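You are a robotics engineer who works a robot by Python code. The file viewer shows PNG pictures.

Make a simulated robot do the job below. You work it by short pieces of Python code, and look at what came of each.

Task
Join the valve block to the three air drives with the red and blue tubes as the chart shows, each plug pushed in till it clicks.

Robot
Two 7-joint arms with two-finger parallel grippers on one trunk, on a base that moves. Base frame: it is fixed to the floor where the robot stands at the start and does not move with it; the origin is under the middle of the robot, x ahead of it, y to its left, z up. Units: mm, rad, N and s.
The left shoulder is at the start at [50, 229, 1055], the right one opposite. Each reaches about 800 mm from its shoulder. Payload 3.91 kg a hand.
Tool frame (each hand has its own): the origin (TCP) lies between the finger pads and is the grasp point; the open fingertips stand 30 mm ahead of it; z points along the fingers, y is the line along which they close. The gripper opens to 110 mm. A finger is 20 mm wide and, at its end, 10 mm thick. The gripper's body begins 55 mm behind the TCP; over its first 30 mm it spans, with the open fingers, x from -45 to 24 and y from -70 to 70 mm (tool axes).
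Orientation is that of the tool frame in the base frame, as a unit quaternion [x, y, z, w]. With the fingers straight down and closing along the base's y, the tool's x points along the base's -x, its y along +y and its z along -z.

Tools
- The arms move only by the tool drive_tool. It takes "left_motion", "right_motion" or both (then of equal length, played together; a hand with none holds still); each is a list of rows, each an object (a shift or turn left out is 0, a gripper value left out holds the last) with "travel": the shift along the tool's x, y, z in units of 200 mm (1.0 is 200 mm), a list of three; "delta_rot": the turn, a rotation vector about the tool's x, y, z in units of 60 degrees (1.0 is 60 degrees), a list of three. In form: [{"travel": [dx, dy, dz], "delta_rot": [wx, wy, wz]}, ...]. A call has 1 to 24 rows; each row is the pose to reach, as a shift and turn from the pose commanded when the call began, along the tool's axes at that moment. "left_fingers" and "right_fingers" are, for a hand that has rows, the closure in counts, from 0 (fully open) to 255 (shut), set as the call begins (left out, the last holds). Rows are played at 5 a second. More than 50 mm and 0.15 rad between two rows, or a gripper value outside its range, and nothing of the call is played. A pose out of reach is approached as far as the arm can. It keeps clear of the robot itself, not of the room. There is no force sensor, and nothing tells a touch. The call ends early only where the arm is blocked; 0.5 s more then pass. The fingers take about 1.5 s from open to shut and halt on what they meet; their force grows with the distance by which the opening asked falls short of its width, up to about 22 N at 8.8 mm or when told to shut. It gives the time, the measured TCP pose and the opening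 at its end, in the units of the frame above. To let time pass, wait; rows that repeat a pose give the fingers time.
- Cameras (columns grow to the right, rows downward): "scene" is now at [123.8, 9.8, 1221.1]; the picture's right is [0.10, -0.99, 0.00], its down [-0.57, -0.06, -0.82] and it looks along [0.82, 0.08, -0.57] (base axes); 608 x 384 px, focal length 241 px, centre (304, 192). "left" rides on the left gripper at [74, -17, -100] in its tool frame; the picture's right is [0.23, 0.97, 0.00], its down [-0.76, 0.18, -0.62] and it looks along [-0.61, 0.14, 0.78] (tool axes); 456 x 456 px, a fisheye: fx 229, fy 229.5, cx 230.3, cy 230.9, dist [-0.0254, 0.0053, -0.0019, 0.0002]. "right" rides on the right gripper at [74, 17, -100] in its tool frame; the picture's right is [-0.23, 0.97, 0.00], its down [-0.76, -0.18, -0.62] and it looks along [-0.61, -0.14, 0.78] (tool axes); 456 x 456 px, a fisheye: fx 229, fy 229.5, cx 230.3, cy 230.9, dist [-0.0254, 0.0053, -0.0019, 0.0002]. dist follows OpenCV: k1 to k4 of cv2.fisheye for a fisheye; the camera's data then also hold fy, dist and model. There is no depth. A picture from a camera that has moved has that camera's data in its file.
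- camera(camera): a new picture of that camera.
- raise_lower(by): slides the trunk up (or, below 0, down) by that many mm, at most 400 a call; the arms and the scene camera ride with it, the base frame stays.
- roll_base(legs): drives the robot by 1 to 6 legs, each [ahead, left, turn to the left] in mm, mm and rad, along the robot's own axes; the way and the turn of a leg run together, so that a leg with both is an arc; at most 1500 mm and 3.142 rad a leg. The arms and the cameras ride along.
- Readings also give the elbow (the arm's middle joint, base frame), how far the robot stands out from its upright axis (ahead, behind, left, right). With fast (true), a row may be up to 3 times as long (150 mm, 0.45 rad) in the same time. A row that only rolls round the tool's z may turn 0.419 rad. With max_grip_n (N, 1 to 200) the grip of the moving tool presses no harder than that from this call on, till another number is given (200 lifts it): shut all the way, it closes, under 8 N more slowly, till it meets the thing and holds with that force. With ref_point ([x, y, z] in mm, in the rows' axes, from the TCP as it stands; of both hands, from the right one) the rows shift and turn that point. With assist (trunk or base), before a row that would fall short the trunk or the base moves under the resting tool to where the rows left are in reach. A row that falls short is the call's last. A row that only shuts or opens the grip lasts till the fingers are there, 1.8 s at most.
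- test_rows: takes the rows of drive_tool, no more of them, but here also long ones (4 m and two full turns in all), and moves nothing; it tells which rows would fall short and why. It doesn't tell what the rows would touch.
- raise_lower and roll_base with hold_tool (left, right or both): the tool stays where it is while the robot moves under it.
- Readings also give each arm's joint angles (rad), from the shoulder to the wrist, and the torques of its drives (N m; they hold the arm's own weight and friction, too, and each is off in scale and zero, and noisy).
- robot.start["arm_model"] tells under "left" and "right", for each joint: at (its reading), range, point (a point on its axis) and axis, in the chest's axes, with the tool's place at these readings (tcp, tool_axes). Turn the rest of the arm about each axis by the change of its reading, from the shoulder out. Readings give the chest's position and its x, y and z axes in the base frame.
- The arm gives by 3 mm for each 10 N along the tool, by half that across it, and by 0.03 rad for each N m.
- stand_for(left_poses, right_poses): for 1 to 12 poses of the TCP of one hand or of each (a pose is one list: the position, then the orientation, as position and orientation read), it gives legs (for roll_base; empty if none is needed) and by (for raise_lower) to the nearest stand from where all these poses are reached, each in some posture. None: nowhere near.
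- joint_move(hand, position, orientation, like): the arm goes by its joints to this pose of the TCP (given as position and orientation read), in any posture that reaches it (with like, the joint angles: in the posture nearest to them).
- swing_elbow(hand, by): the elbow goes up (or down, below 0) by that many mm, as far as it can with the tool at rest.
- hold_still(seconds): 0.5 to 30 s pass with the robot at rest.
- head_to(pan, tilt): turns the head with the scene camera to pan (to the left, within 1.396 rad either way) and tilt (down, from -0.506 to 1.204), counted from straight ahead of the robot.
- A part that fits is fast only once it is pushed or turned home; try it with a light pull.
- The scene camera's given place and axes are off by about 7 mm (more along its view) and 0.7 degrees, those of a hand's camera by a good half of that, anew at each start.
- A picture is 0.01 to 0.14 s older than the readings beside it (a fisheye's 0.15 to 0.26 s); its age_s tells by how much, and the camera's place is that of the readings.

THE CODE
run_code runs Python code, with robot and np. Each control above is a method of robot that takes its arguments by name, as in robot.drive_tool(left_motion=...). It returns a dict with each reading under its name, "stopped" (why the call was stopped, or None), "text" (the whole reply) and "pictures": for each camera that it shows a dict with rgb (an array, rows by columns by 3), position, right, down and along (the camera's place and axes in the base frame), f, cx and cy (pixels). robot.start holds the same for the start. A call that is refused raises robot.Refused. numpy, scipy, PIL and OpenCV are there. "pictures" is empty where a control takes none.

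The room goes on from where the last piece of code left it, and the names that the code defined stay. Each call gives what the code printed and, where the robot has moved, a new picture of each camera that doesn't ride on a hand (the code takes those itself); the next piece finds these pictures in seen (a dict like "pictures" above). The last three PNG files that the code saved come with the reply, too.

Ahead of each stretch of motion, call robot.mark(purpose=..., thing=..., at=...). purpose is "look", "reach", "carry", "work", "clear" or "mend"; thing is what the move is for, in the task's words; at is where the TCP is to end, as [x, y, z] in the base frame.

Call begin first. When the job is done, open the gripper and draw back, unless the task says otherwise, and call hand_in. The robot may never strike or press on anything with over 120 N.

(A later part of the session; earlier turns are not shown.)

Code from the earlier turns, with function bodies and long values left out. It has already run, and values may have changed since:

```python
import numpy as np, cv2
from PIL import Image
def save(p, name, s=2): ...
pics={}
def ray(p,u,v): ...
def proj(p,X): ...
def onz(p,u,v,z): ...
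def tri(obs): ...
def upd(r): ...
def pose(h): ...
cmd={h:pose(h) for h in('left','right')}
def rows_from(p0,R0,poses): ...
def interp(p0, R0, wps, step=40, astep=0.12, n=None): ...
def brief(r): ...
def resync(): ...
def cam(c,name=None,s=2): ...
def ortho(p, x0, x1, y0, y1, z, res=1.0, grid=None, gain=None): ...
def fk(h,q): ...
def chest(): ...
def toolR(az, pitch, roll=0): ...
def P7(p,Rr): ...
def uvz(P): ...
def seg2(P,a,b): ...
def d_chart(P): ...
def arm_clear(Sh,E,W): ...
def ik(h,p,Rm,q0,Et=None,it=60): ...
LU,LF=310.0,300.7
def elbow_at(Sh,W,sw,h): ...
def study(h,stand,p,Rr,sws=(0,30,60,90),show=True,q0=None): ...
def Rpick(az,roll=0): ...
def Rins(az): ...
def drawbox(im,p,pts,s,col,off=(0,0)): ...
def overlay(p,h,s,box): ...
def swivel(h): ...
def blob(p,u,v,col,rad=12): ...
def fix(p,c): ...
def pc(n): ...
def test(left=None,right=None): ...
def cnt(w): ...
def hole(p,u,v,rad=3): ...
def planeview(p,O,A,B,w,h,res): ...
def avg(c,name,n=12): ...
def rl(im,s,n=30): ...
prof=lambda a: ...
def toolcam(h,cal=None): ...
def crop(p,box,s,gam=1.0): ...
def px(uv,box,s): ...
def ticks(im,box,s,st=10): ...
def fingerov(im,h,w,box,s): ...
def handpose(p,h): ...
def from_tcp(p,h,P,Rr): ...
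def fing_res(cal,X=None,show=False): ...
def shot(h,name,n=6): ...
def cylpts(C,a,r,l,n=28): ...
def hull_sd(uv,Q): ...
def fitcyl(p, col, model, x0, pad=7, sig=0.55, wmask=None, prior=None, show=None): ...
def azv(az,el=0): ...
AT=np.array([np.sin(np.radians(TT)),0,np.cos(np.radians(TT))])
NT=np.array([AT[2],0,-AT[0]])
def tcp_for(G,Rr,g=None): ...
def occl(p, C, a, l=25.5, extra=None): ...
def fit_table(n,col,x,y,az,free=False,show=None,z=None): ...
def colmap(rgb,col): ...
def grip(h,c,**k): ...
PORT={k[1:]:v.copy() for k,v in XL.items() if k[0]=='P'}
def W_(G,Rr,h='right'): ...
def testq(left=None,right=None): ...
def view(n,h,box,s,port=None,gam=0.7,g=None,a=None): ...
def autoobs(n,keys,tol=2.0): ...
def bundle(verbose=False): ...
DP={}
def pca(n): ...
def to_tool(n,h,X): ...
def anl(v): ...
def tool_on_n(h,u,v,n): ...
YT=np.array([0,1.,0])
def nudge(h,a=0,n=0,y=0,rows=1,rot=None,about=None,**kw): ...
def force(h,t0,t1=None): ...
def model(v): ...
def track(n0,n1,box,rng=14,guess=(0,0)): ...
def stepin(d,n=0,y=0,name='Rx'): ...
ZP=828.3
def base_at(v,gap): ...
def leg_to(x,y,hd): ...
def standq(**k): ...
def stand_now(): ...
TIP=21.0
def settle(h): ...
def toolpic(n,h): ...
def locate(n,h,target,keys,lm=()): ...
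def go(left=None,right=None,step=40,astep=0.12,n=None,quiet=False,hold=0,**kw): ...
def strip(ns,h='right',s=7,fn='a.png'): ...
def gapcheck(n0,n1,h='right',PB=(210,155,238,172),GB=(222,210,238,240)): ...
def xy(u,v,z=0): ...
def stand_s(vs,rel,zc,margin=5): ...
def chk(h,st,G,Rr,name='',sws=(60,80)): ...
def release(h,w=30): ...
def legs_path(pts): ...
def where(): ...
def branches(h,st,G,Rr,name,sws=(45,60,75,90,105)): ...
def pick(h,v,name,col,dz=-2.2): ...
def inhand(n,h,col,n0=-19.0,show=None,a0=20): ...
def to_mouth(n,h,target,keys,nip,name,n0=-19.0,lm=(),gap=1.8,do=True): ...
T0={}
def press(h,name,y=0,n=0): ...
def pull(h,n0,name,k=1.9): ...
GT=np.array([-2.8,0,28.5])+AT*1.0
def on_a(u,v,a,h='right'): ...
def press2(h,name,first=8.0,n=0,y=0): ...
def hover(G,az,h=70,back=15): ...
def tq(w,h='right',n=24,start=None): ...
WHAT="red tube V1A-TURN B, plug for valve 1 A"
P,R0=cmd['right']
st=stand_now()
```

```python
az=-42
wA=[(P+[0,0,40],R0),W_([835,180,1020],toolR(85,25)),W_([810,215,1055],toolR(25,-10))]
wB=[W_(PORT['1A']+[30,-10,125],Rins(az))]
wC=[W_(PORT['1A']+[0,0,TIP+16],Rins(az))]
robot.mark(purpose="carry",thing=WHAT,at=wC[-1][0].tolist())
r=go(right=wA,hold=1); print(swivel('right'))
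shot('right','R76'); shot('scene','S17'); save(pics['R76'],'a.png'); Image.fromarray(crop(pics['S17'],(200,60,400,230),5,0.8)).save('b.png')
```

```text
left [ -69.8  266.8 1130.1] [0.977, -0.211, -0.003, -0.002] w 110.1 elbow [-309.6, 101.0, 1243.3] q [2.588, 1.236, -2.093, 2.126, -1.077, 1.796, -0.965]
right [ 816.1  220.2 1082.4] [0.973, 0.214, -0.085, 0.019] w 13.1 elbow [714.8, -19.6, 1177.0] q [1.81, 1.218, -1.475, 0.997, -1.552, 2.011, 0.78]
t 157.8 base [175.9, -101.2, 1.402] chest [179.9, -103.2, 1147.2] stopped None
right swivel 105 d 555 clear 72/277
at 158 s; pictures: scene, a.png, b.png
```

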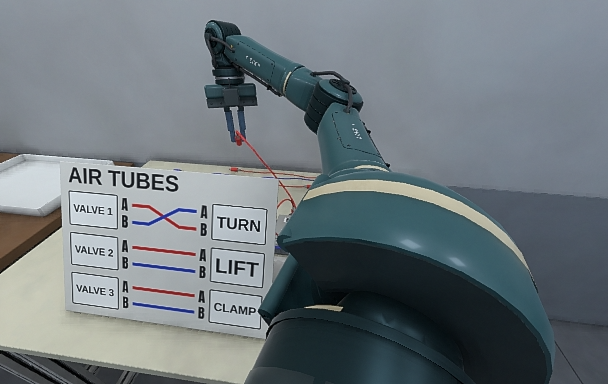

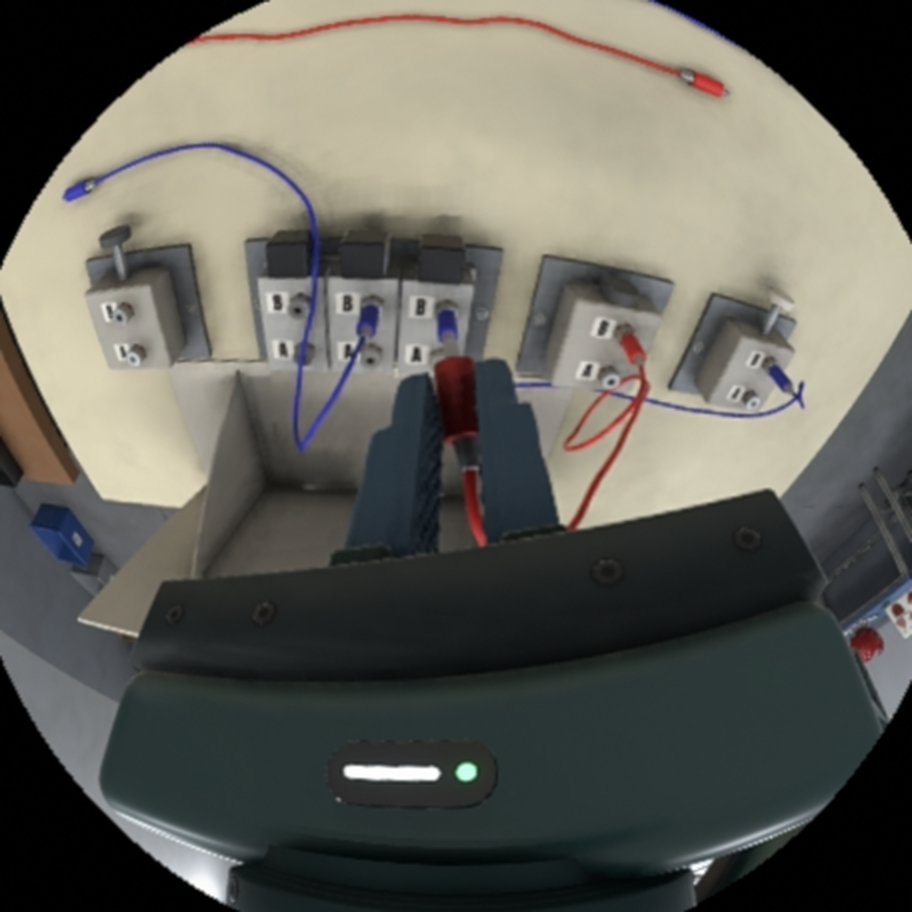

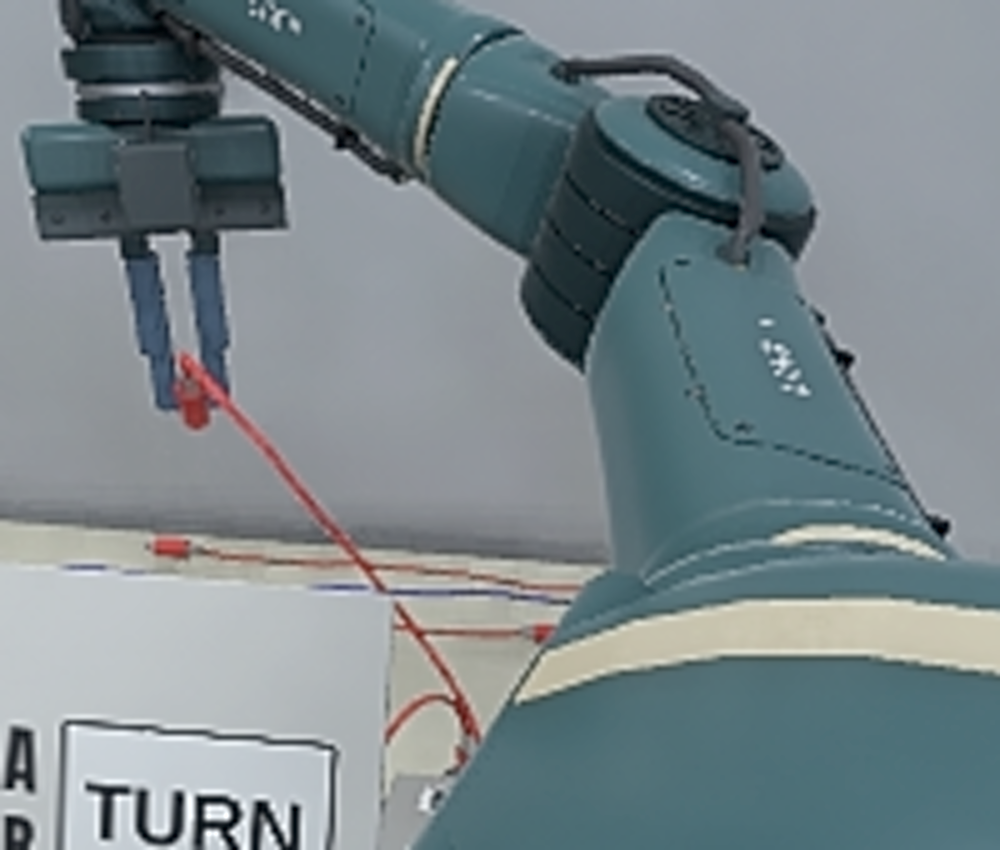

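```python
Image.fromarray(view('R76','right',(120,100,230,235),8,['1A','1B','2A','3A'])).save('a.png')
print(pc('R76')['position'],pc('R74')['position'])
```

```text
[ 903.4  241.8 1166.8] [ 867.2  143.3 1036.6]
at 158 s; pictures: a.png
```

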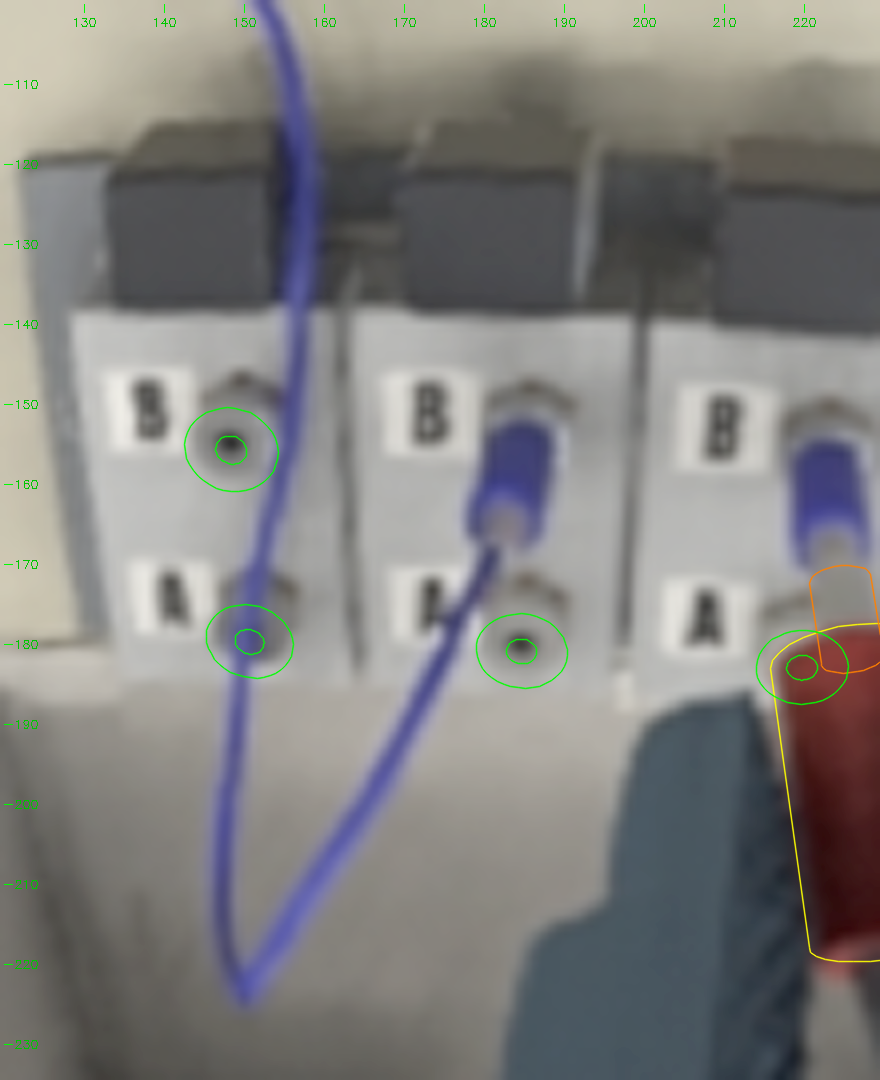

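```python
A=[(156.8,125),(156.5,140),(155.5,155),(153,167),(150,180),(148.5,195),(147.2,210),(148,220),(150,224)]
B=np.array([(205,99.5),(180,98.5),(160,98),(140,96.5),(126,95),(110,93.5),(95,90),(80,85),(70,79),(68,73)])
Bs=np.array([np.interp(np.linspace(0,len(B)-1,200),np.arange(len(B)),B[:,k]) for k in(0,1)]).T
locate('R74','right','1A',['1B','2A','3A']); locate('R76','right','1A',['1B','2A'])
pa,pb=pc('R76'),pc('R74')
for a in A:
    o,d=ray(pa,*a); ts=np.linspace(200,450,500); X=o+ts[:,None]*d; uv=proj(pb,X)
    dd=np.linalg.norm(uv[:,None]-Bs[None],axis=2).min(1); i=dd.argmin(); print(a,X[i].round(0),dd[i].round(1))
```

```text
1B [158.1  87.7] [-4.   0.4] | 2A [112.2 132.3] [-3.2  1.2] | 3A [ 98.4 178.8] [-2.4  1.5] | 
 adj [ 2.2 -0.5  0.4 -1.2  2.2  7.1] res [ 0.5  0.3  0.1 -0.1 -0.4 -0.1] port in tool [ 187.   -38.3 -107.5]
1B [148.4 155.8] [-0.1 -0.9] | 2A [184.7 180.9] [-0.1 -0.9] | 
 adj [ 0.   0.7  0.2 -1.8  0.2 -0.4] res [ 0.   0.  -0.   0.1] port in tool [ 137.7 -172.8 -136.7]
(156.8, 125) [771. 307. 859.] 0.3
(156.5, 140) [749. 305. 865.] 0.1
(155.5, 155) [726. 304. 870.] 0.1
(153, 167) [706. 307. 873.] 0.4
(150, 180) [683. 311. 877.] 0.1
(148.5, 195) [660. 312. 886.] 0.3
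(147.2, 210) [642. 311. 903.] 0.3
(148, 220) [637. 306. 920.] 0.2
(150, 224) [643. 300. 933.] 0.2
at 158 s; pictures: none, as the robot has not moved
```

```python
az=-42; Ri=Rins(az)
def tipW(x,y,z,Rr): return W_([x,y,z+TIP],Rr)
wB=[W_([740,300,1030],toolR(-25,-32)),tipW(668,333,950,Ri)]
wS=[tipW(661,333,872,Ri),tipW(663,290,872,Ri),tipW(674,298,891,Ri),W_(PORT['1A']+[0,0,TIP+16],Ri)]
print(tq(wB+wS))
for w_ in wB+wS[:1]: study('right',st,*w_,sws=(60,80,100,120),q0=[1.5,1.4,-1.5,1.2,-1.2,1.4,1.5])
```

```text
every row is in reach
d=556
    sw60 clr 106/281 q [2.3, 1.1, -2.6, 1.0, -0.5, 1.5, 1.5] ERR 42/3
    sw80 clr 86/281 q [2.1, 1.2, -2.1, 1.0, -0.8, 1.6, 1.6]
    sw100 clr 61/281 q [1.6, 1.2, -1.4, 1.0, -1.1, 1.7, 1.7]
    sw120 clr 32/250 q [1.3, 1.1, -0.8, 1.0, -1.4, 1.9, 1.8]
d=489
    sw60 clr 108/281 q [2.6, 1.2, -2.6, 1.5, -0.5, 1.0, 1.8] ERR 159/24
    sw80 clr 88/281 q [2.0, 1.3, -2.1, 1.4, -0.8, 1.1, 2.0]
    sw100 clr 67/242 q [1.0, 1.3, -0.9, 1.4, -1.1, 1.3, 2.1]
    sw120 clr 45/183 q [0.7, 1.1, -0.3, 1.4, -1.4, 1.5, 2.2]
d=492
    sw60 clr 74/203 q [2.1, 1.2, -2.6, 1.4, -0.5, 0.8, 1.7]
    sw80 clr 63/203 q [1.4, 1.3, -1.7, 1.4, -0.9, 1.0, 1.9]
    sw100 clr 51/203 q [0.7, 1.2, -0.7, 1.4, -1.2, 1.2, 2.1]
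    sw120 clr 28/145 q [0.5, 1.0, -0.2, 1.4, -1.5, 1.4, 2.1]
at 158 s; pictures: scene
```

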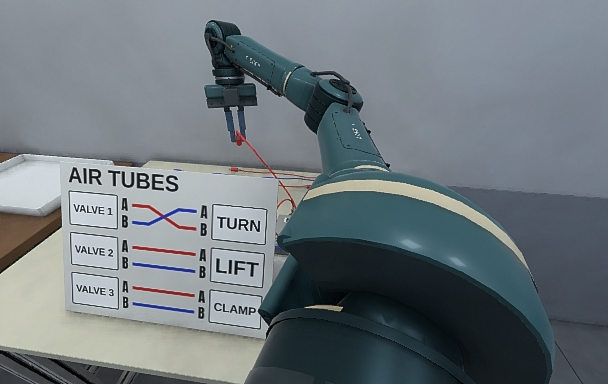

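```python
r=go(right=wB,hold=1); print(swivel('right'))
shot('right','R77'); save(pics['R77'],'a.png')
Image.fromarray(view('R77','right',(180,60,330,245),6,['1A','1B','2A','3A'])).save('b.png')
```

```text
left [ -70.   266.8 1129.9] [0.977, -0.211, -0.003, -0.001] w 110.1 elbow [-309.6, 101.0, 1243.3] q [2.588, 1.236, -2.093, 2.126, -1.077, 1.796, -0.965]
right [681.2 323.  993. ] [0.876, -0.34, -0.319, -0.122] w 13.1 elbow [720.9, -56.4, 1137.3] q [1.386, 1.342, -1.368, 1.419, -1.028, 1.19, 2.101]
t 160.4 base [175.9, -101.1, 1.402] chest [179.7, -103.2, 1147.3] stopped None
right swivel 92 d 489 clear 75/267
at 160 s; pictures: scene, a.png, b.png
```

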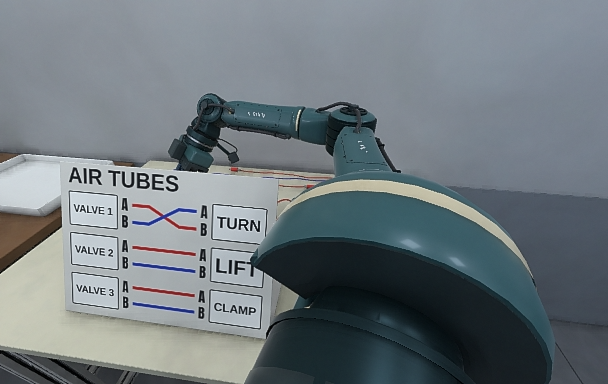

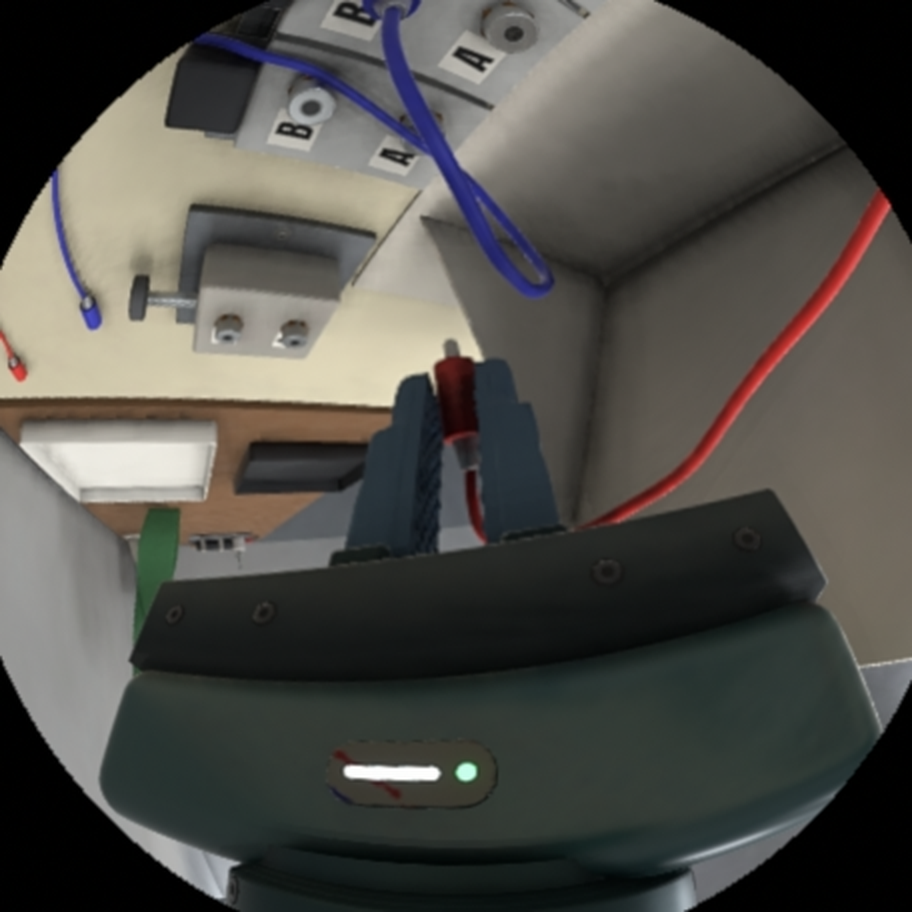

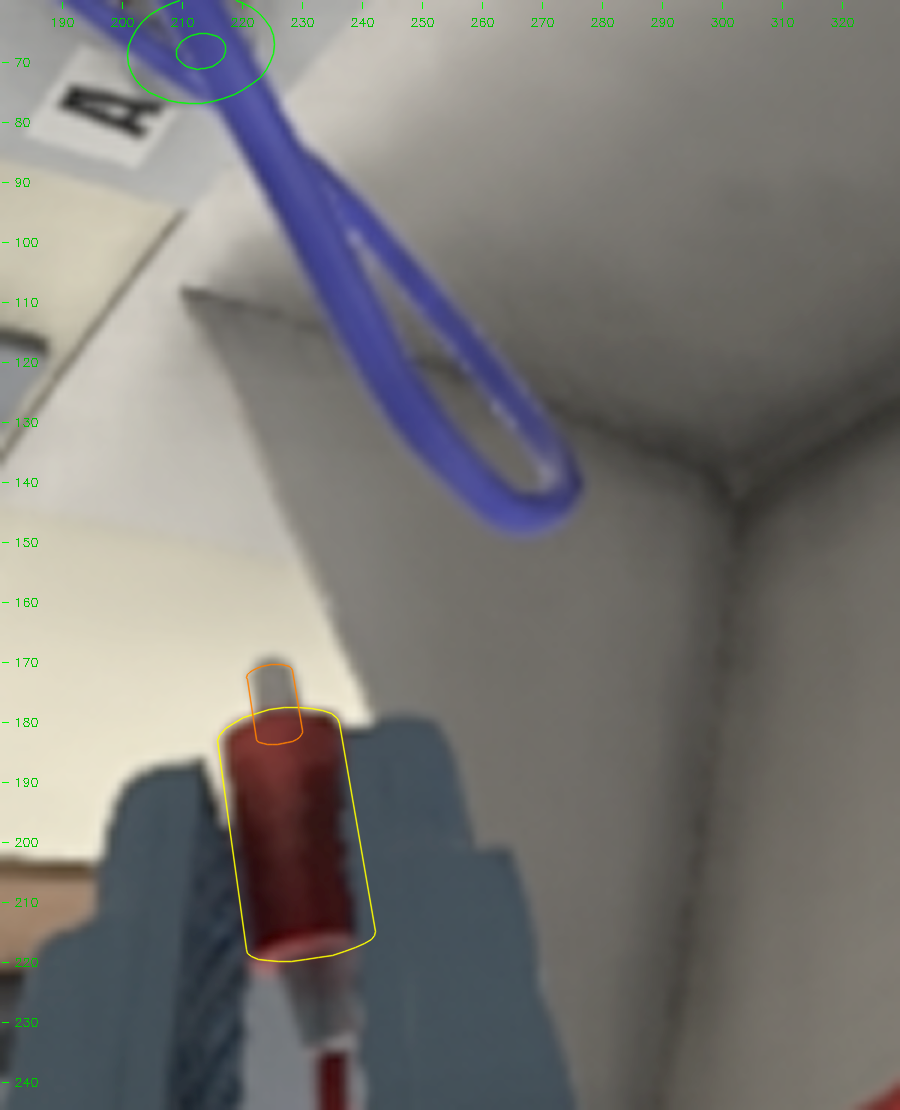

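```python
locate('R77','right','1A',['1B','2A','LA','LB'])
robot.mark(purpose="work",thing="brush the blue slack off valve 1 A with the held red plug",at=wS[-1][0].tolist())
r=go(right=wS[:1],step=28,quiet=True); print(pose('right')[0]-wS[0][0])
r=go(right=wS[1:],step=13,hold=1); print(swivel('right'))
shot('right','R78'); save(pics['R78'],'a.png')
Image.fromarray(view('R78','right',(150,80,300,235),6,['1A','1B','2A','3A'])).save('b.png')
```

```text
1B [156.4  52. ] [-1.6  1.5] | 2A [257.8  14.2] [-1.2  2.2] | LA [149.9 169.8] [-3.   1.2] | LB [116.2 167.4] [-2.9  1.2] | 
 adj [-0.3 -1.1 -0.5  2.4 14.  -1.4] res [-0.2  0.1 -0.1 -0.2  0.3  0.   0.2 -0.1] port in tool [114.6  10.4   5.5]
[0.6 2.6 0.6]
left [ -69.9  266.9 1129.8] [0.977, -0.211, -0.003, -0.002] w 110.1 elbow [-307.9, 100.2, 1246.3] q [2.587, 1.239, -2.094, 2.129, -1.08, 1.794, -0.965]
right [698.9 298.4 933.6] [0.877, -0.338, -0.319, -0.122] w 13.1 elbow [725.3, -71.8, 1128.9] q [1.269, 1.388, -1.429, 1.403, -0.946, 1.084, 1.932]
t 163.2 base [175.9, -101.1, 1.402] chest [178.5, -102.6, 1150.4] stopped None
right swivel 85 d 492 clear 78/222
at 163 s; pictures: scene, a.png, b.png
```

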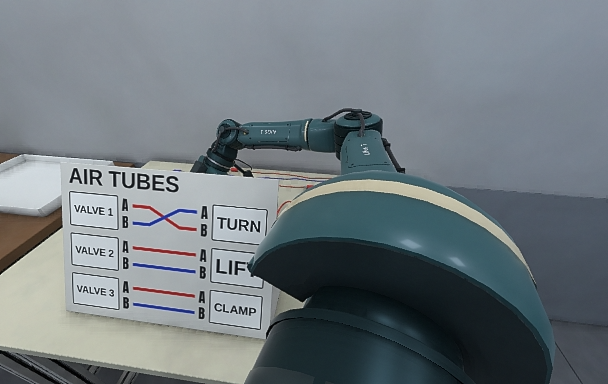

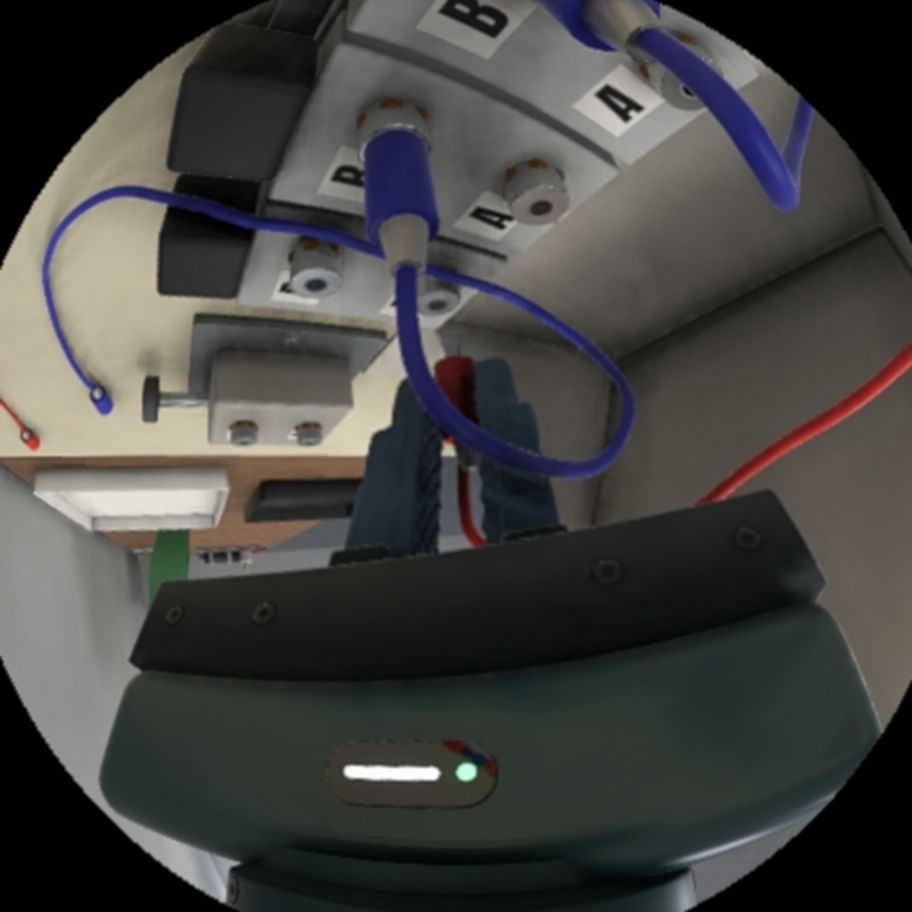

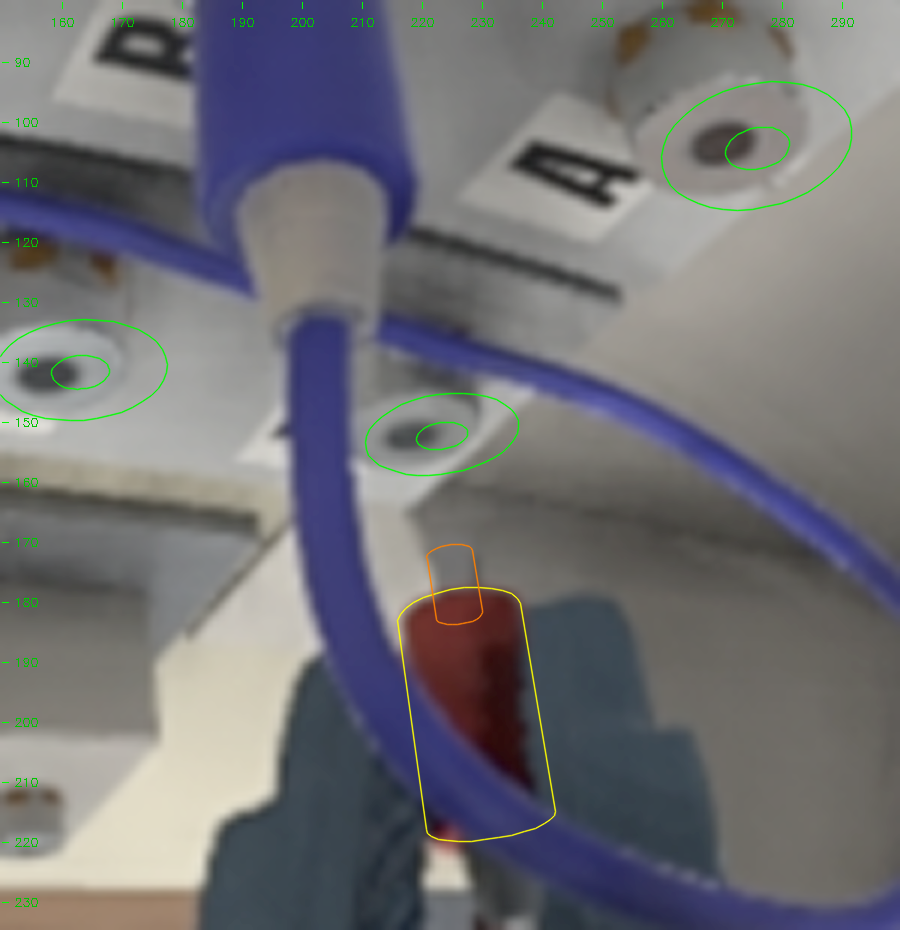

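```python
WHAT="red tube V1A-TURN B, plug for valve 1 A"
def to_mouth(n,h,target,keys,nip,name,n0=-19.0,lm=(),gap=2.5,do=True):
    t=tool_on_n(h,*nip,n0); tip=np.array([t[0]+2.0,n0,t[2]]); print('tip',tip)
    pt=locate(n,h,target,keys,lm); d=pt-tip; print('offset',d)
    if not do: return
    resync(); P0,R0=pose(h); X=P0+R0.apply(pt[0]*AT+pt[1]*NT+pt[2]*YT)
    robot.mark(purpose="work",thing=WHAT,at=(pose(h)[0]-[0,0,d[0]+9]).tolist())
    r=nudge(h,round(d[0]-gap,1),round(d[1],1),round(d[2],1),rows=2,hold=1); T0[h]=r[h+'_joint torques']
    P1,R1=pose(h); res=anl(R1.inv().apply(X-P1))-tip; print('left by readings (a,n,y)',res)
    shot(h,name); uv=proj(toolcam(h),(res+tip)@np.array([AT,NT,YT])); 
    print('hole predicted',uv.round(1),'seen',np.round(hole(pics[name],*uv,rad=4),1))
    im=crop(pics[name],(200,145,260,205),14,0.7); ticks(im,(200,145,260,205),14,5); Image.fromarray(im).save('a.png')
    return res
to_mouth('R78','right','1A',['1A','1B','2A'],(225.3,173.4),'R79',do=False)
```

```text
tip [ 41.5 -19.    0.2]
1A [223.2 152.2] [-5.   0.2] | 1B [162.9 141.6] [-5.3  0.5] | 2A [275.8 104.3] [-5.3 -0.9] | 
 adj [ 2.8 -0.3  0.9  0.3  2.   1.3] res [ 0.3 -0.1 -0.  -0.1 -0.1  0.2] port in tool [ 56.1 -17.3  -2. ]
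offset [14.6  1.7 -2.2]
at 163 s; pictures: none, as the robot has not moved
```

```python
res=to_mouth('R78','right','1A',['1A','1B','2A'],(225.3,173.4),'R79')
```

```text
tip [ 41.5 -19.    0.2]
1A [223.2 152.2] [-5.   0.2] | 1B [162.9 141.6] [-5.3  0.5] | 2A [275.8 104.3] [-5.3 -0.9] | 
 adj [ 2.8 -0.3  0.9  0.3  2.   1.3] res [ 0.3 -0.1 -0.  -0.1 -0.1  0.2] port in tool [ 56.1 -17.3  -2. ]
offset [14.6  1.7 -2.2]
right asked a,n,y [np.float64(12.1), np.float64(1.7), np.float64(-2.2)] moved [11.3 -0.2 -3.9] lag [0.8 1.9 1.7] w 13.1 tq [9.04, 2.44, 6.68, 0.29, 0.51, -0.15, -0.08]
left by readings (a,n,y) [3.3 2.  1.8]
hole predicted [226.2 164.7] seen [228.3 165. ]
at 164 s; pictures: scene, a.png
```

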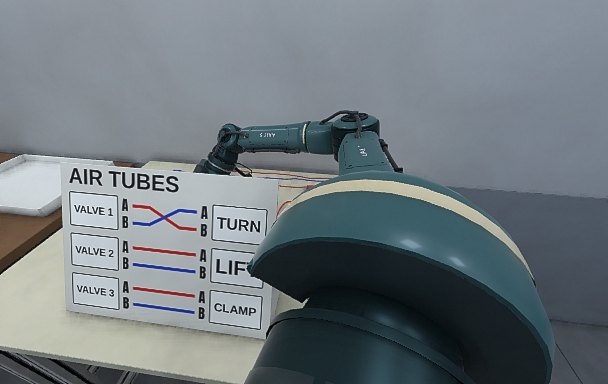

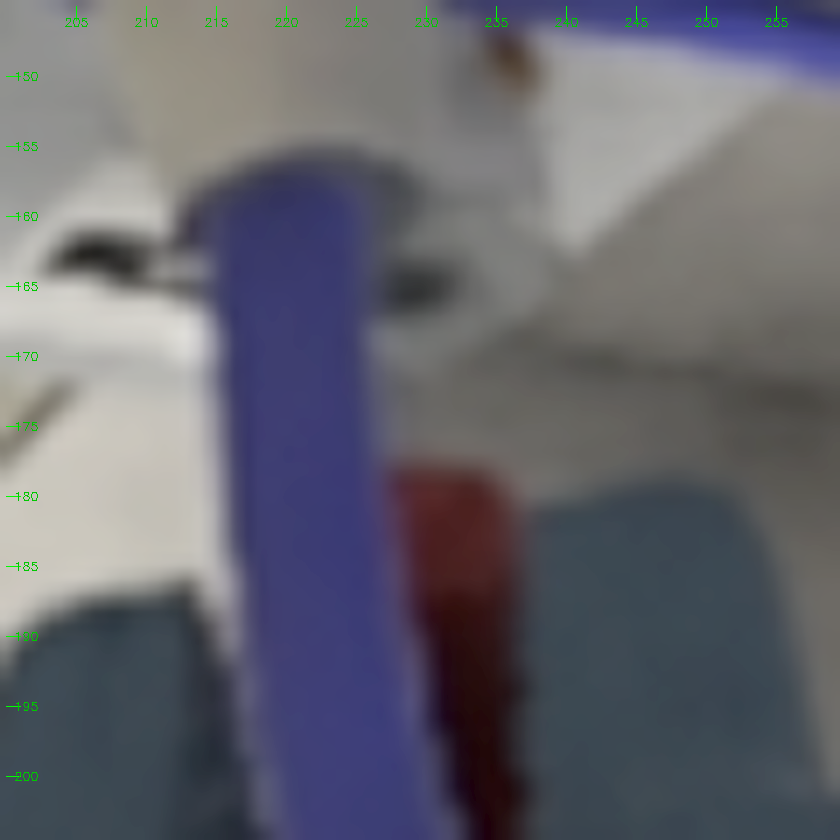

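```python
DP['R79']=DP['R78'].copy()
to_mouth('R79','right','1A',['1B','2A'],(225.3,173.4),'R79',do=False)
Image.fromarray(view('R79','right',(150,80,300,235),6,['1A','1B','2A','3A'])).save('b.png')
```

```text
tip [ 41.5 -19.    0.2]
1B [169.  154.7] [-3.6  1.3] | 2A [288.4 118.2] [-4.   0.3] | 
 adj [ 2.  -0.4  0.1  0.6  0.8  1.6] res [ 0.  -0.2  0.   0.1] port in tool [ 44.7 -18.1   2.8]
offset [3.2 0.9 2.6]
at 164 s; pictures: b.png
```

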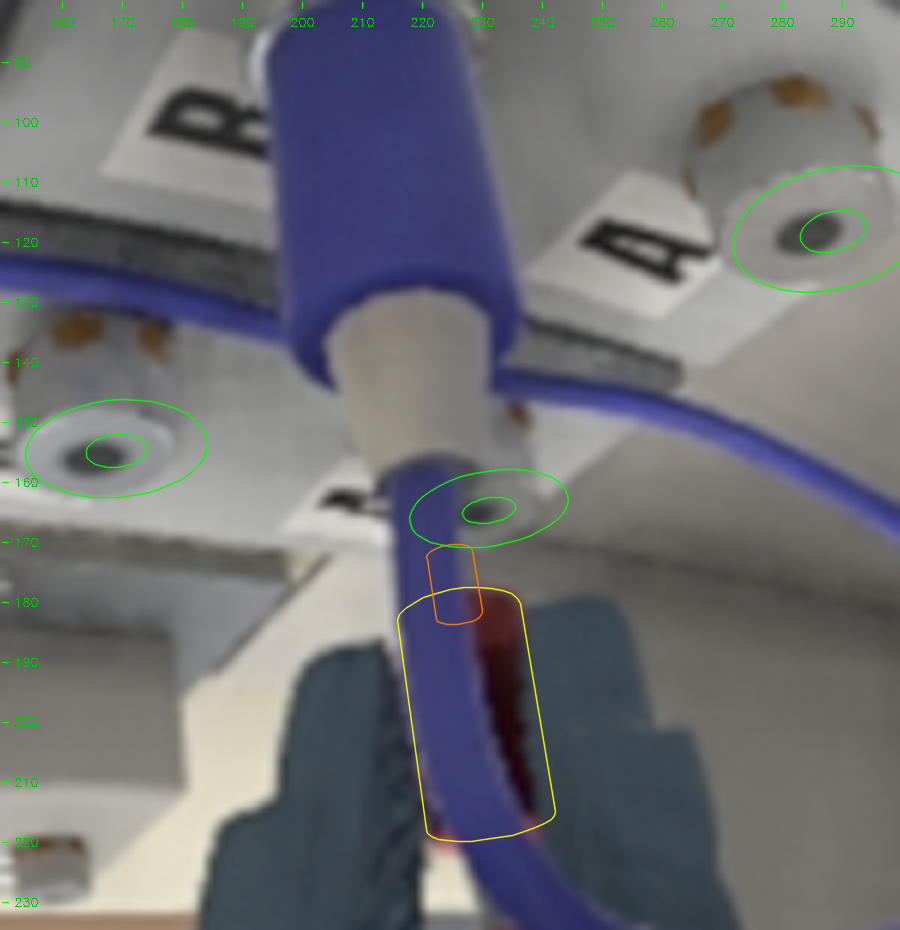

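```python
r=nudge('right',1.2,1.2,2.1,rows=1,hold=1); T0['right']=r['right_joint torques']
shot('right','R80'); to_mouth('R80','right','1A',['1B','2A'],(225.3,173.4),'R80',do=False)
im=crop(pics['R80'],(200,145,260,205),14,0.7); ticks(im,(200,145,260,205),14,5); Image.fromarray(im).save('a.png')
```

```text
right asked a,n,y [1.2, 1.2, 2.1] moved [1.5 2.2 2.6] lag [0.5 0.9 1.2] w 13.1 tq [8.75, 3.11, 6.47, 0.34, 0.52, -0.2, -0.13]
tip [ 41.5 -19.    0.2]
1B [166.5 159.9] [-1.7 -0.7] | 2A [284.  123.4] [-1.7 -1. ] | 
 adj [ 0.9  0.3  0.3 -0.4  0.9  0.2] res [ 0.1  0.   0.  -0. ] port in tool [ 43.8 -20.1   1.5]
offset [ 2.2 -1.1  1.4]
at 165 s; pictures: scene, a.png
```

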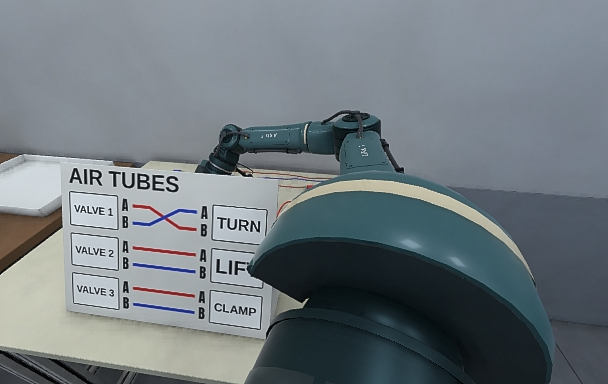

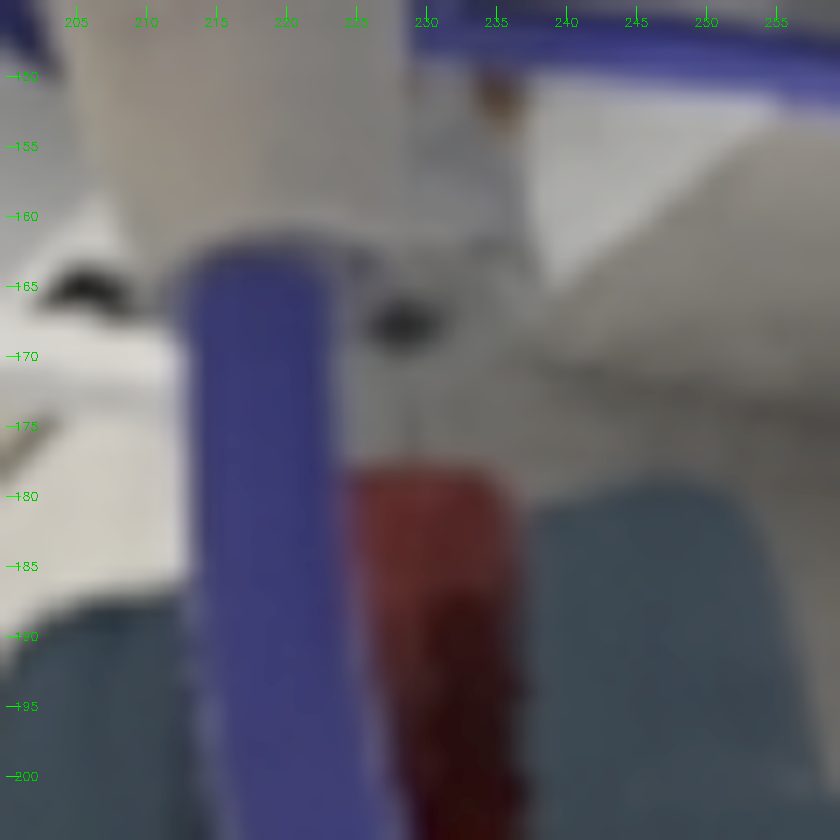

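```python
press('right','R81',y=0.8,n=-0.4)
```

```text
right asked a,n,y [8, 0, 0] moved [ 4.4 -1.3 -0.1] lag [5.  2.2 0.8] w 13.1 tq [6.32, 2.21, 4.37, 0.33, -0.08, -0.16, -0.14]
  F [ 6.1 -1.2 -0.7] in 4.0
right asked a,n,y [8.0, 0, 0] moved [ 5.3  1.7 -0.7] lag [7.7 0.5 1.5] w 13.1 tq [5.39, 2.46, 3.3, 0.51, -0.48, -0.28, -0.12]
  F [ 8.7 -1.2 -1.3] in 9.3
right asked a,n,y [4.0, 0, 0] moved [0.1 0.1 0. ] lag [11.6  0.4  1.5] w 13.1 tq [3.05, 0.7, 1.83, 0.08, -0.93, -0.27, -0.12]
  F [14.7 -3.  -2.5] in 9.4
at 167 s; pictures: scene, a.png
```

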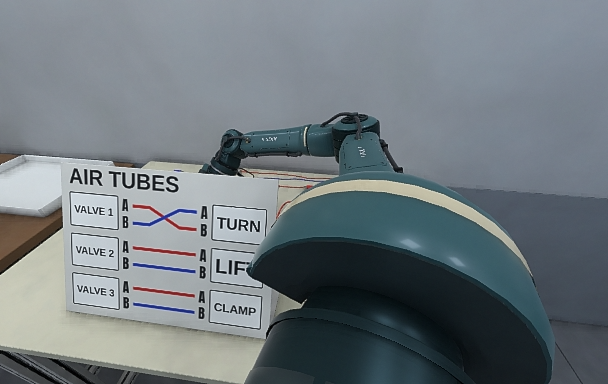

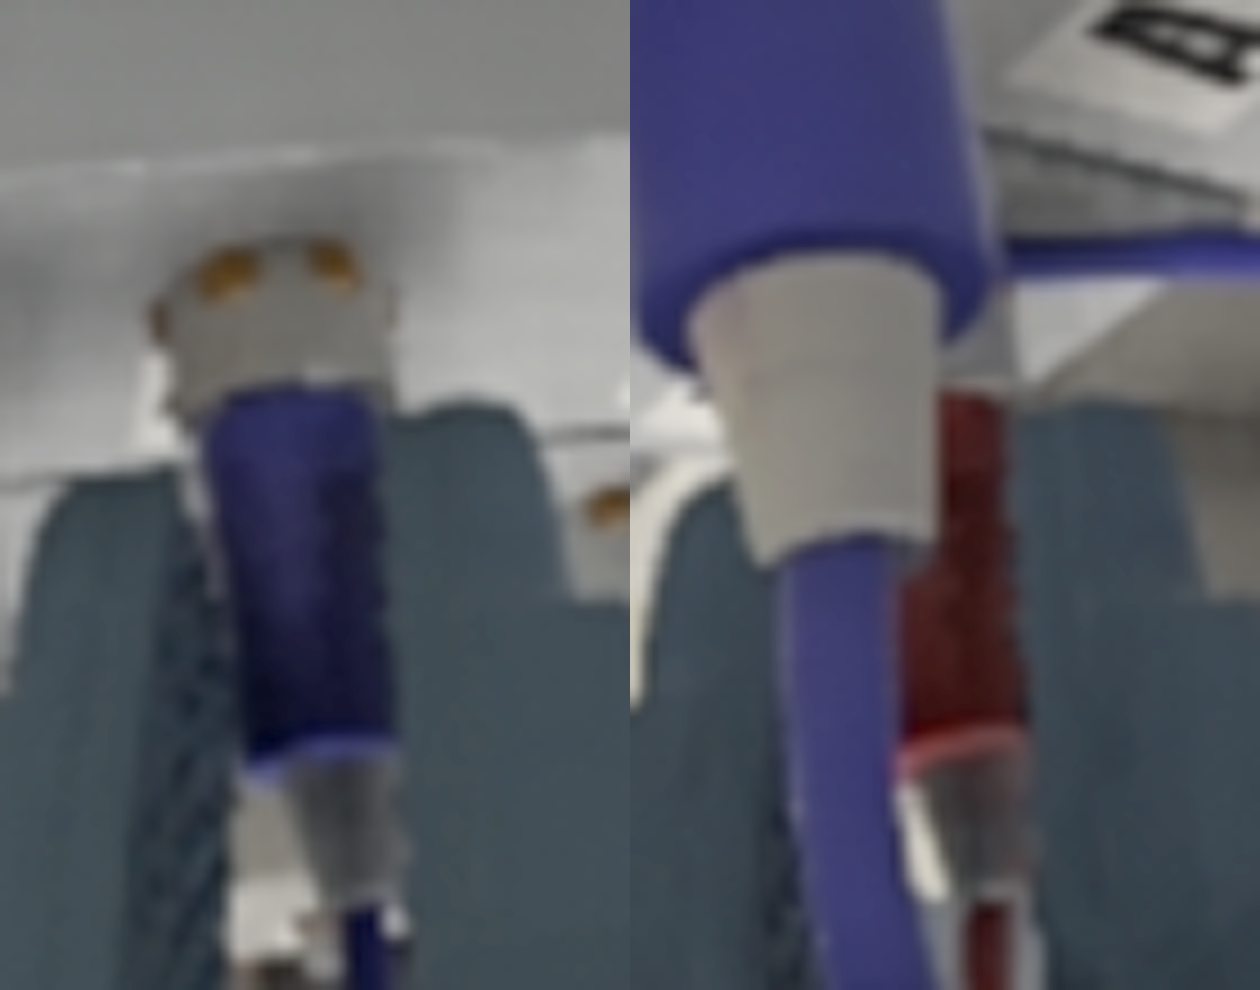

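```python
pull('right','R81','R82',k=1.38)
```

```text
right asked a,n,y [np.float64(-13.5), 0, 0] moved [-0.5 -0.6 -0.2] lag [-1.4  1.   1.7] w 13.1 tq [11.31, 3.34, 8.12, 0.51, 0.85, -0.21, -0.03]
  F [-4.8  0.5  0.5]
at 168 s; pictures: scene, a.png
```

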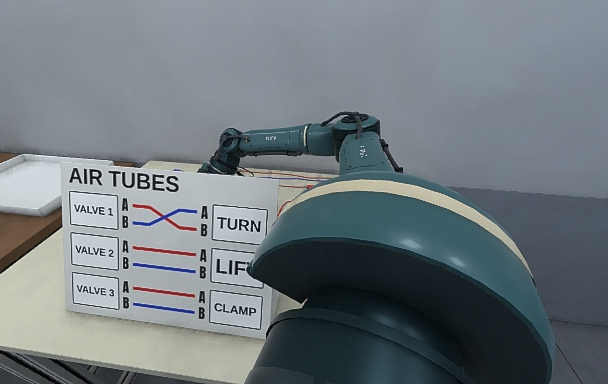

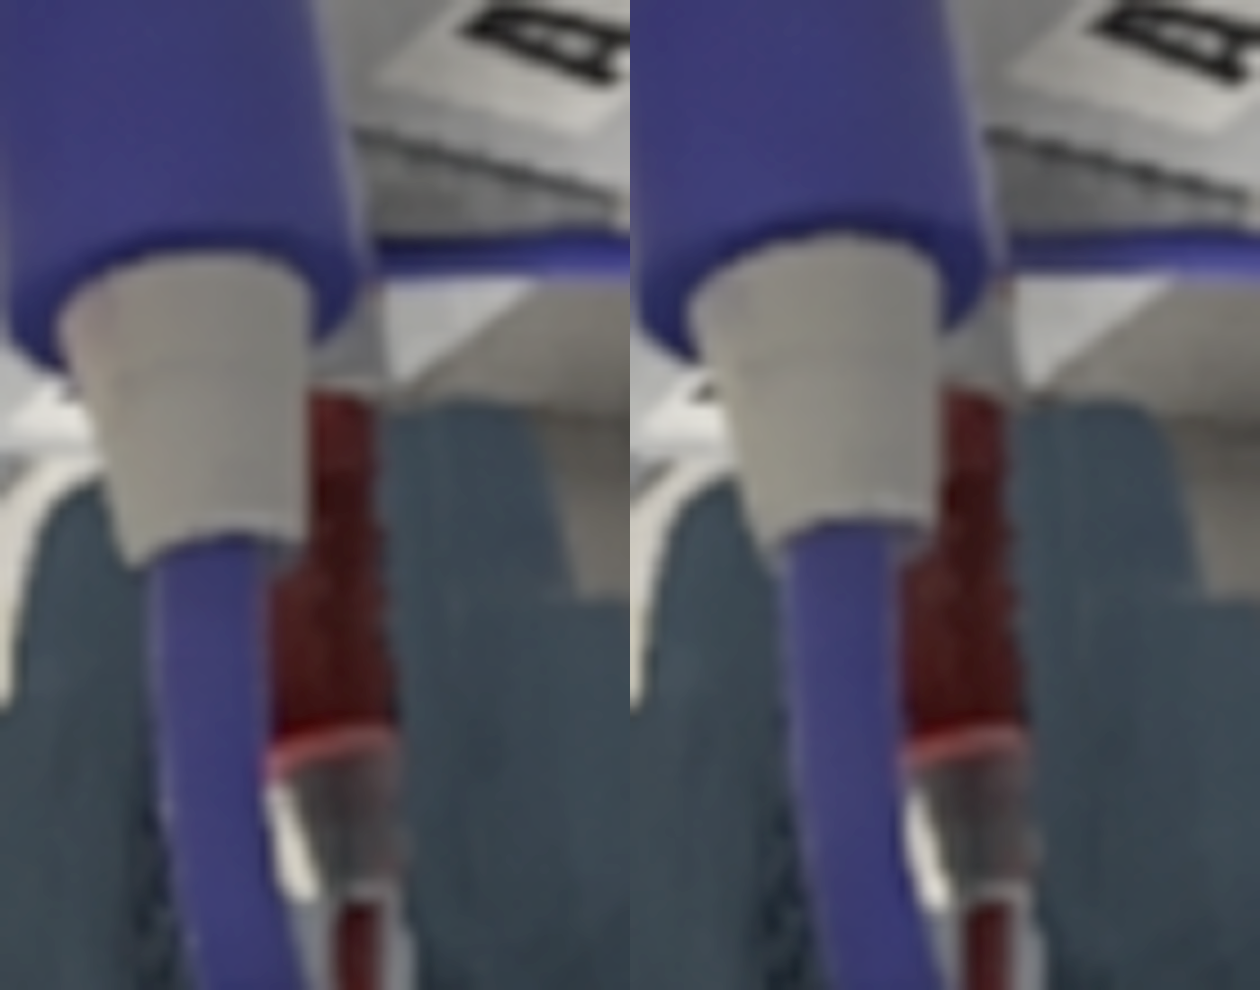

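```python
print(fit_table('R66','r',969,56,-84),fit_table('R76','r',969,56,-84))
st=stand_now(); print(st)
for nm,Gp,azs in (('r2R',(969,56),(-40,-50,-58,-65)),('b2R',(1027,-19.5),(-40,-50,-58,-65)),('r3R',(1067,-227),(-45,-55,-62))):
    for zc in (1149,1060):
        for az in azs:
            print(nm,zc,az,end=' '); branches('right',(st[0],st[1],st[2],zc),[Gp[0],Gp[1],ZP],Rpick(az),'',sws=(45,70,95))
```

```text
[970.9  58.4 -83.7] [970.8  57.6 -83.8]
(np.float64(179.7), np.float64(-103.2), np.float64(80.2758098791784), np.float64(1149.0))
r2R 1149 -40          d=529 | sw45 fwd  20 up   2 clr  73 | sw70 fwd  13 up  -8 clr  84 | sw95 fwd   9 up -19 clr  81 
r2R 1149 -50          d=556 | sw45 fwd  25 up  -1 clr  52 | sw70 fwd  18 up  -9 clr  61 | sw95 fwd  16 up -19 clr  68 
r2R 1149 -58          d=578 | sw45 fwd  28 up  -4 clr  30 | sw70 fwd  24 up -11 clr  37 | sw95 fwd  22 up -19 clr  43 
r2R 1149 -65          d=597 | sw45 fwd  33 up  -9 clr   4 | sw70 fwd  30 up -13 clr  10 | sw95 fwd  29 up -18 clr  13 
r2R 1060 -40          d=506 | sw45 fwd  17 up  14 clr  67 | sw70 fwd   9 up   2 clr  91 | sw95 fwd   7 up -11 clr  88 
r2R 1060 -50          d=534 | sw45 fwd  21 up  11 clr  48 | sw70 fwd  15 up   1 clr  72 | sw95 fwd  12 up -11 clr  80 
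r2R 1060 -58          d=557 | sw45 fwd  25 up   8 clr  32 | sw70 fwd  19 up  -1 clr  54 | sw95 fwd  17 up -10 clr  61 
r2R 1060 -65          d=577 | sw45 fwd  28 up   5 clr  16 | sw70 fwd  24 up  -2 clr  35 | sw95 fwd  22 up -10 clr  40 
b2R 1149 -40          d=548 | sw45 fwd  12 up  -0 clr  97 | sw70 fwd   6 up  -9 clr 109 | sw95 fwd   3 up -19 clr 115 
b2R 1149 -50          d=573 | sw45 fwd  17 up  -4 clr  73 | sw70 fwd  12 up -10 clr  84 | sw95 fwd  10 up -19 clr  89 
b2R 1149 -58          d=594 | sw45 fwd  23 up  -8 clr  45 | sw70 fwd  19 up -13 clr  55 | sw95 fwd  18 up -18 clr  58 
b2R 1149 -65          d=614 
b2R 1060 -40          d=525 | sw45 fwd   9 up  12 clr  95 | sw70 fwd   2 up   1 clr 114 | sw95 fwd  -1 up -11 clr 117 
b2R 1060 -50          d=552 | sw45 fwd  14 up   9 clr  76 | sw70 fwd   8 up  -0 clr  95 | sw95 fwd   6 up -11 clr  99 
b2R 1060 -58          d=574 | sw45 fwd  18 up   5 clr  59 | sw70 fwd  13 up  -2 clr  76 | sw95 fwd  12 up -10 clr  81 
b2R 1060 -65          d=594 | sw45 fwd  23 up   1 clr  39 | sw70 fwd  20 up  -4 clr  52 | sw95 fwd  19 up -10 clr  55 
r3R 1149 -45          d=564 | sw45 fwd  -7 up  -2 clr 155 | sw70 fwd -13 up -10 clr 165 | sw95 fwd -15 up -19 clr 165 
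r3R 1149 -55          d=585 | sw45 fwd  -2 up  -6 clr 135 | sw70 fwd  -6 up -12 clr 144 | sw95 fwd  -7 up -18 clr 145 
r3R 1149 -62          d=602 | sw45 fwd   4 up -10 clr 113 | sw70 fwd   2 up -14 clr 120 | sw95 fwd   1 up -18 clr 121 
r3R 1060 -45          d=543 | sw45 fwd -11 up  10 clr 149 | sw70 fwd -17 up   0 clr 155 | sw95 fwd -19 up -11 clr 154 
r3R 1060 -55          d=565 | sw45 fwd  -6 up   7 clr 137 | sw70 fwd -11 up  -1 clr 144 | sw95 fwd -12 up -10 clr 143 
r3R 1060 -62          d=582 | sw45 fwd  -1 up   4 clr 124 | sw70 fwd  -5 up  -3 clr 132 | sw95 fwd  -7 up -10 clr 132
at 168 s; pictures: none, as the robot has not moved
```

```python
P,R0=pose('right'); wb=(P+R0.apply([0,0,-40])+[0,0,15],R0)
G=np.array([970.8,57.6,ZP]); az=-57
wps=[wb,(np.array([780,240,1020.]),toolR(-45,-25)),(np.array([890,140,990.]),toolR(-52,20)),hover(G,az,65,5)]
fin=(tcp_for(G+[0,0,-2.2],Rpick(az)),Rpick(az))
print(tq(wps+[fin]))
for w_ in wps+[fin]: branches('right',st,w_[0]+w_[1].apply(GT),w_[1],'',sws=(50,75,100,120))
```

```text
every row is in reach
         d=495 | sw50 fwd  19 up  17 clr 111 | sw75 fwd  12 up   4 clr  98 | sw100 fwd  11 up -10 clr  82 | sw120 fwd  14 up -21 clr  62 
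         d=507 | sw50 fwd  15 up  25 clr 144 | sw75 fwd  10 up  12 clr 127 | sw100 fwd  10 up  -1 clr 102 | sw120 fwd  14 up -12 clr  77 
         d=521 | sw50 fwd  18 up  21 clr 130 | sw75 fwd  13 up  10 clr 114 | sw100 fwd  12 up  -3 clr  92 | sw120 fwd  16 up -13 clr  70 
         d=560 | sw50 fwd  25 up   3 clr  64 | sw75 fwd  20 up  -5 clr  61 | sw100 fwd  19 up -15 clr  57 | sw120 fwd  21 up -22 clr  48 
         d=578 | sw50 fwd  27 up  -6 clr  30 | sw75 fwd  23 up -13 clr  38 | sw100 fwd  22 up -20 clr  42 | sw120 fwd  24 up -27 clr  34
at 168 s; pictures: scene
```

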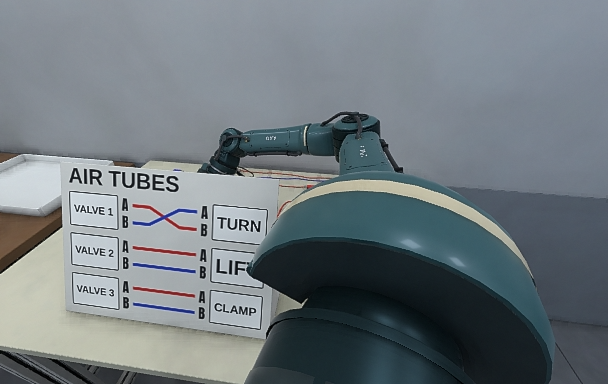

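```python
robot.mark(purpose="clear",thing=WHAT,at=wb[0].tolist())
wb=release('right',26); wps[0]=wb
WHAT="red tube V2A-LIFT A, plug for valve 2 A"
robot.mark(purpose="reach",thing=WHAT,at=fin[0].tolist())
r=go(right=wps[:2],astep=0.13,quiet=True)
r=go(right=wps[2:],astep=0.13,hold=1,right_fingers=cnt(40))
print(swivel('right'))
shot('right','R83'); save(pics['R83'],'a.png'); v=fit_table('R83','r',970.8,57.6,-84); print(v)
```

```text
right asked a,n,y [3.0, 0, 0] moved [-0.3  0.8  1. ] lag [1.9 0.2 0.7] w 26.0 tq [8.67, 2.75, 6.39, 0.47, 0.45, -0.21, -0.06]
left [ -69.3  268.  1129.6] [0.977, -0.211, -0.001, -0.001] w 110.1 elbow [-307.9, 100.2, 1246.3] q [2.585, 1.239, -2.096, 2.131, -1.082, 1.792, -0.965]
right [956.1  80.3 914.1] [0.797, -0.429, 0.373, 0.202] w 40.2 elbow [717.8, -36.0, 1121.3] q [1.302, 1.272, -1.623, 0.941, -2.211, 1.723, 2.101]
t 173.2 base [175.9, -101.2, 1.402] chest [178.9, -103.1, 1151.5] stopped None
right swivel 76 d 561 clear 59/179
[970.8  54.9 -83.6]
at 173 s; pictures: scene, a.png
```

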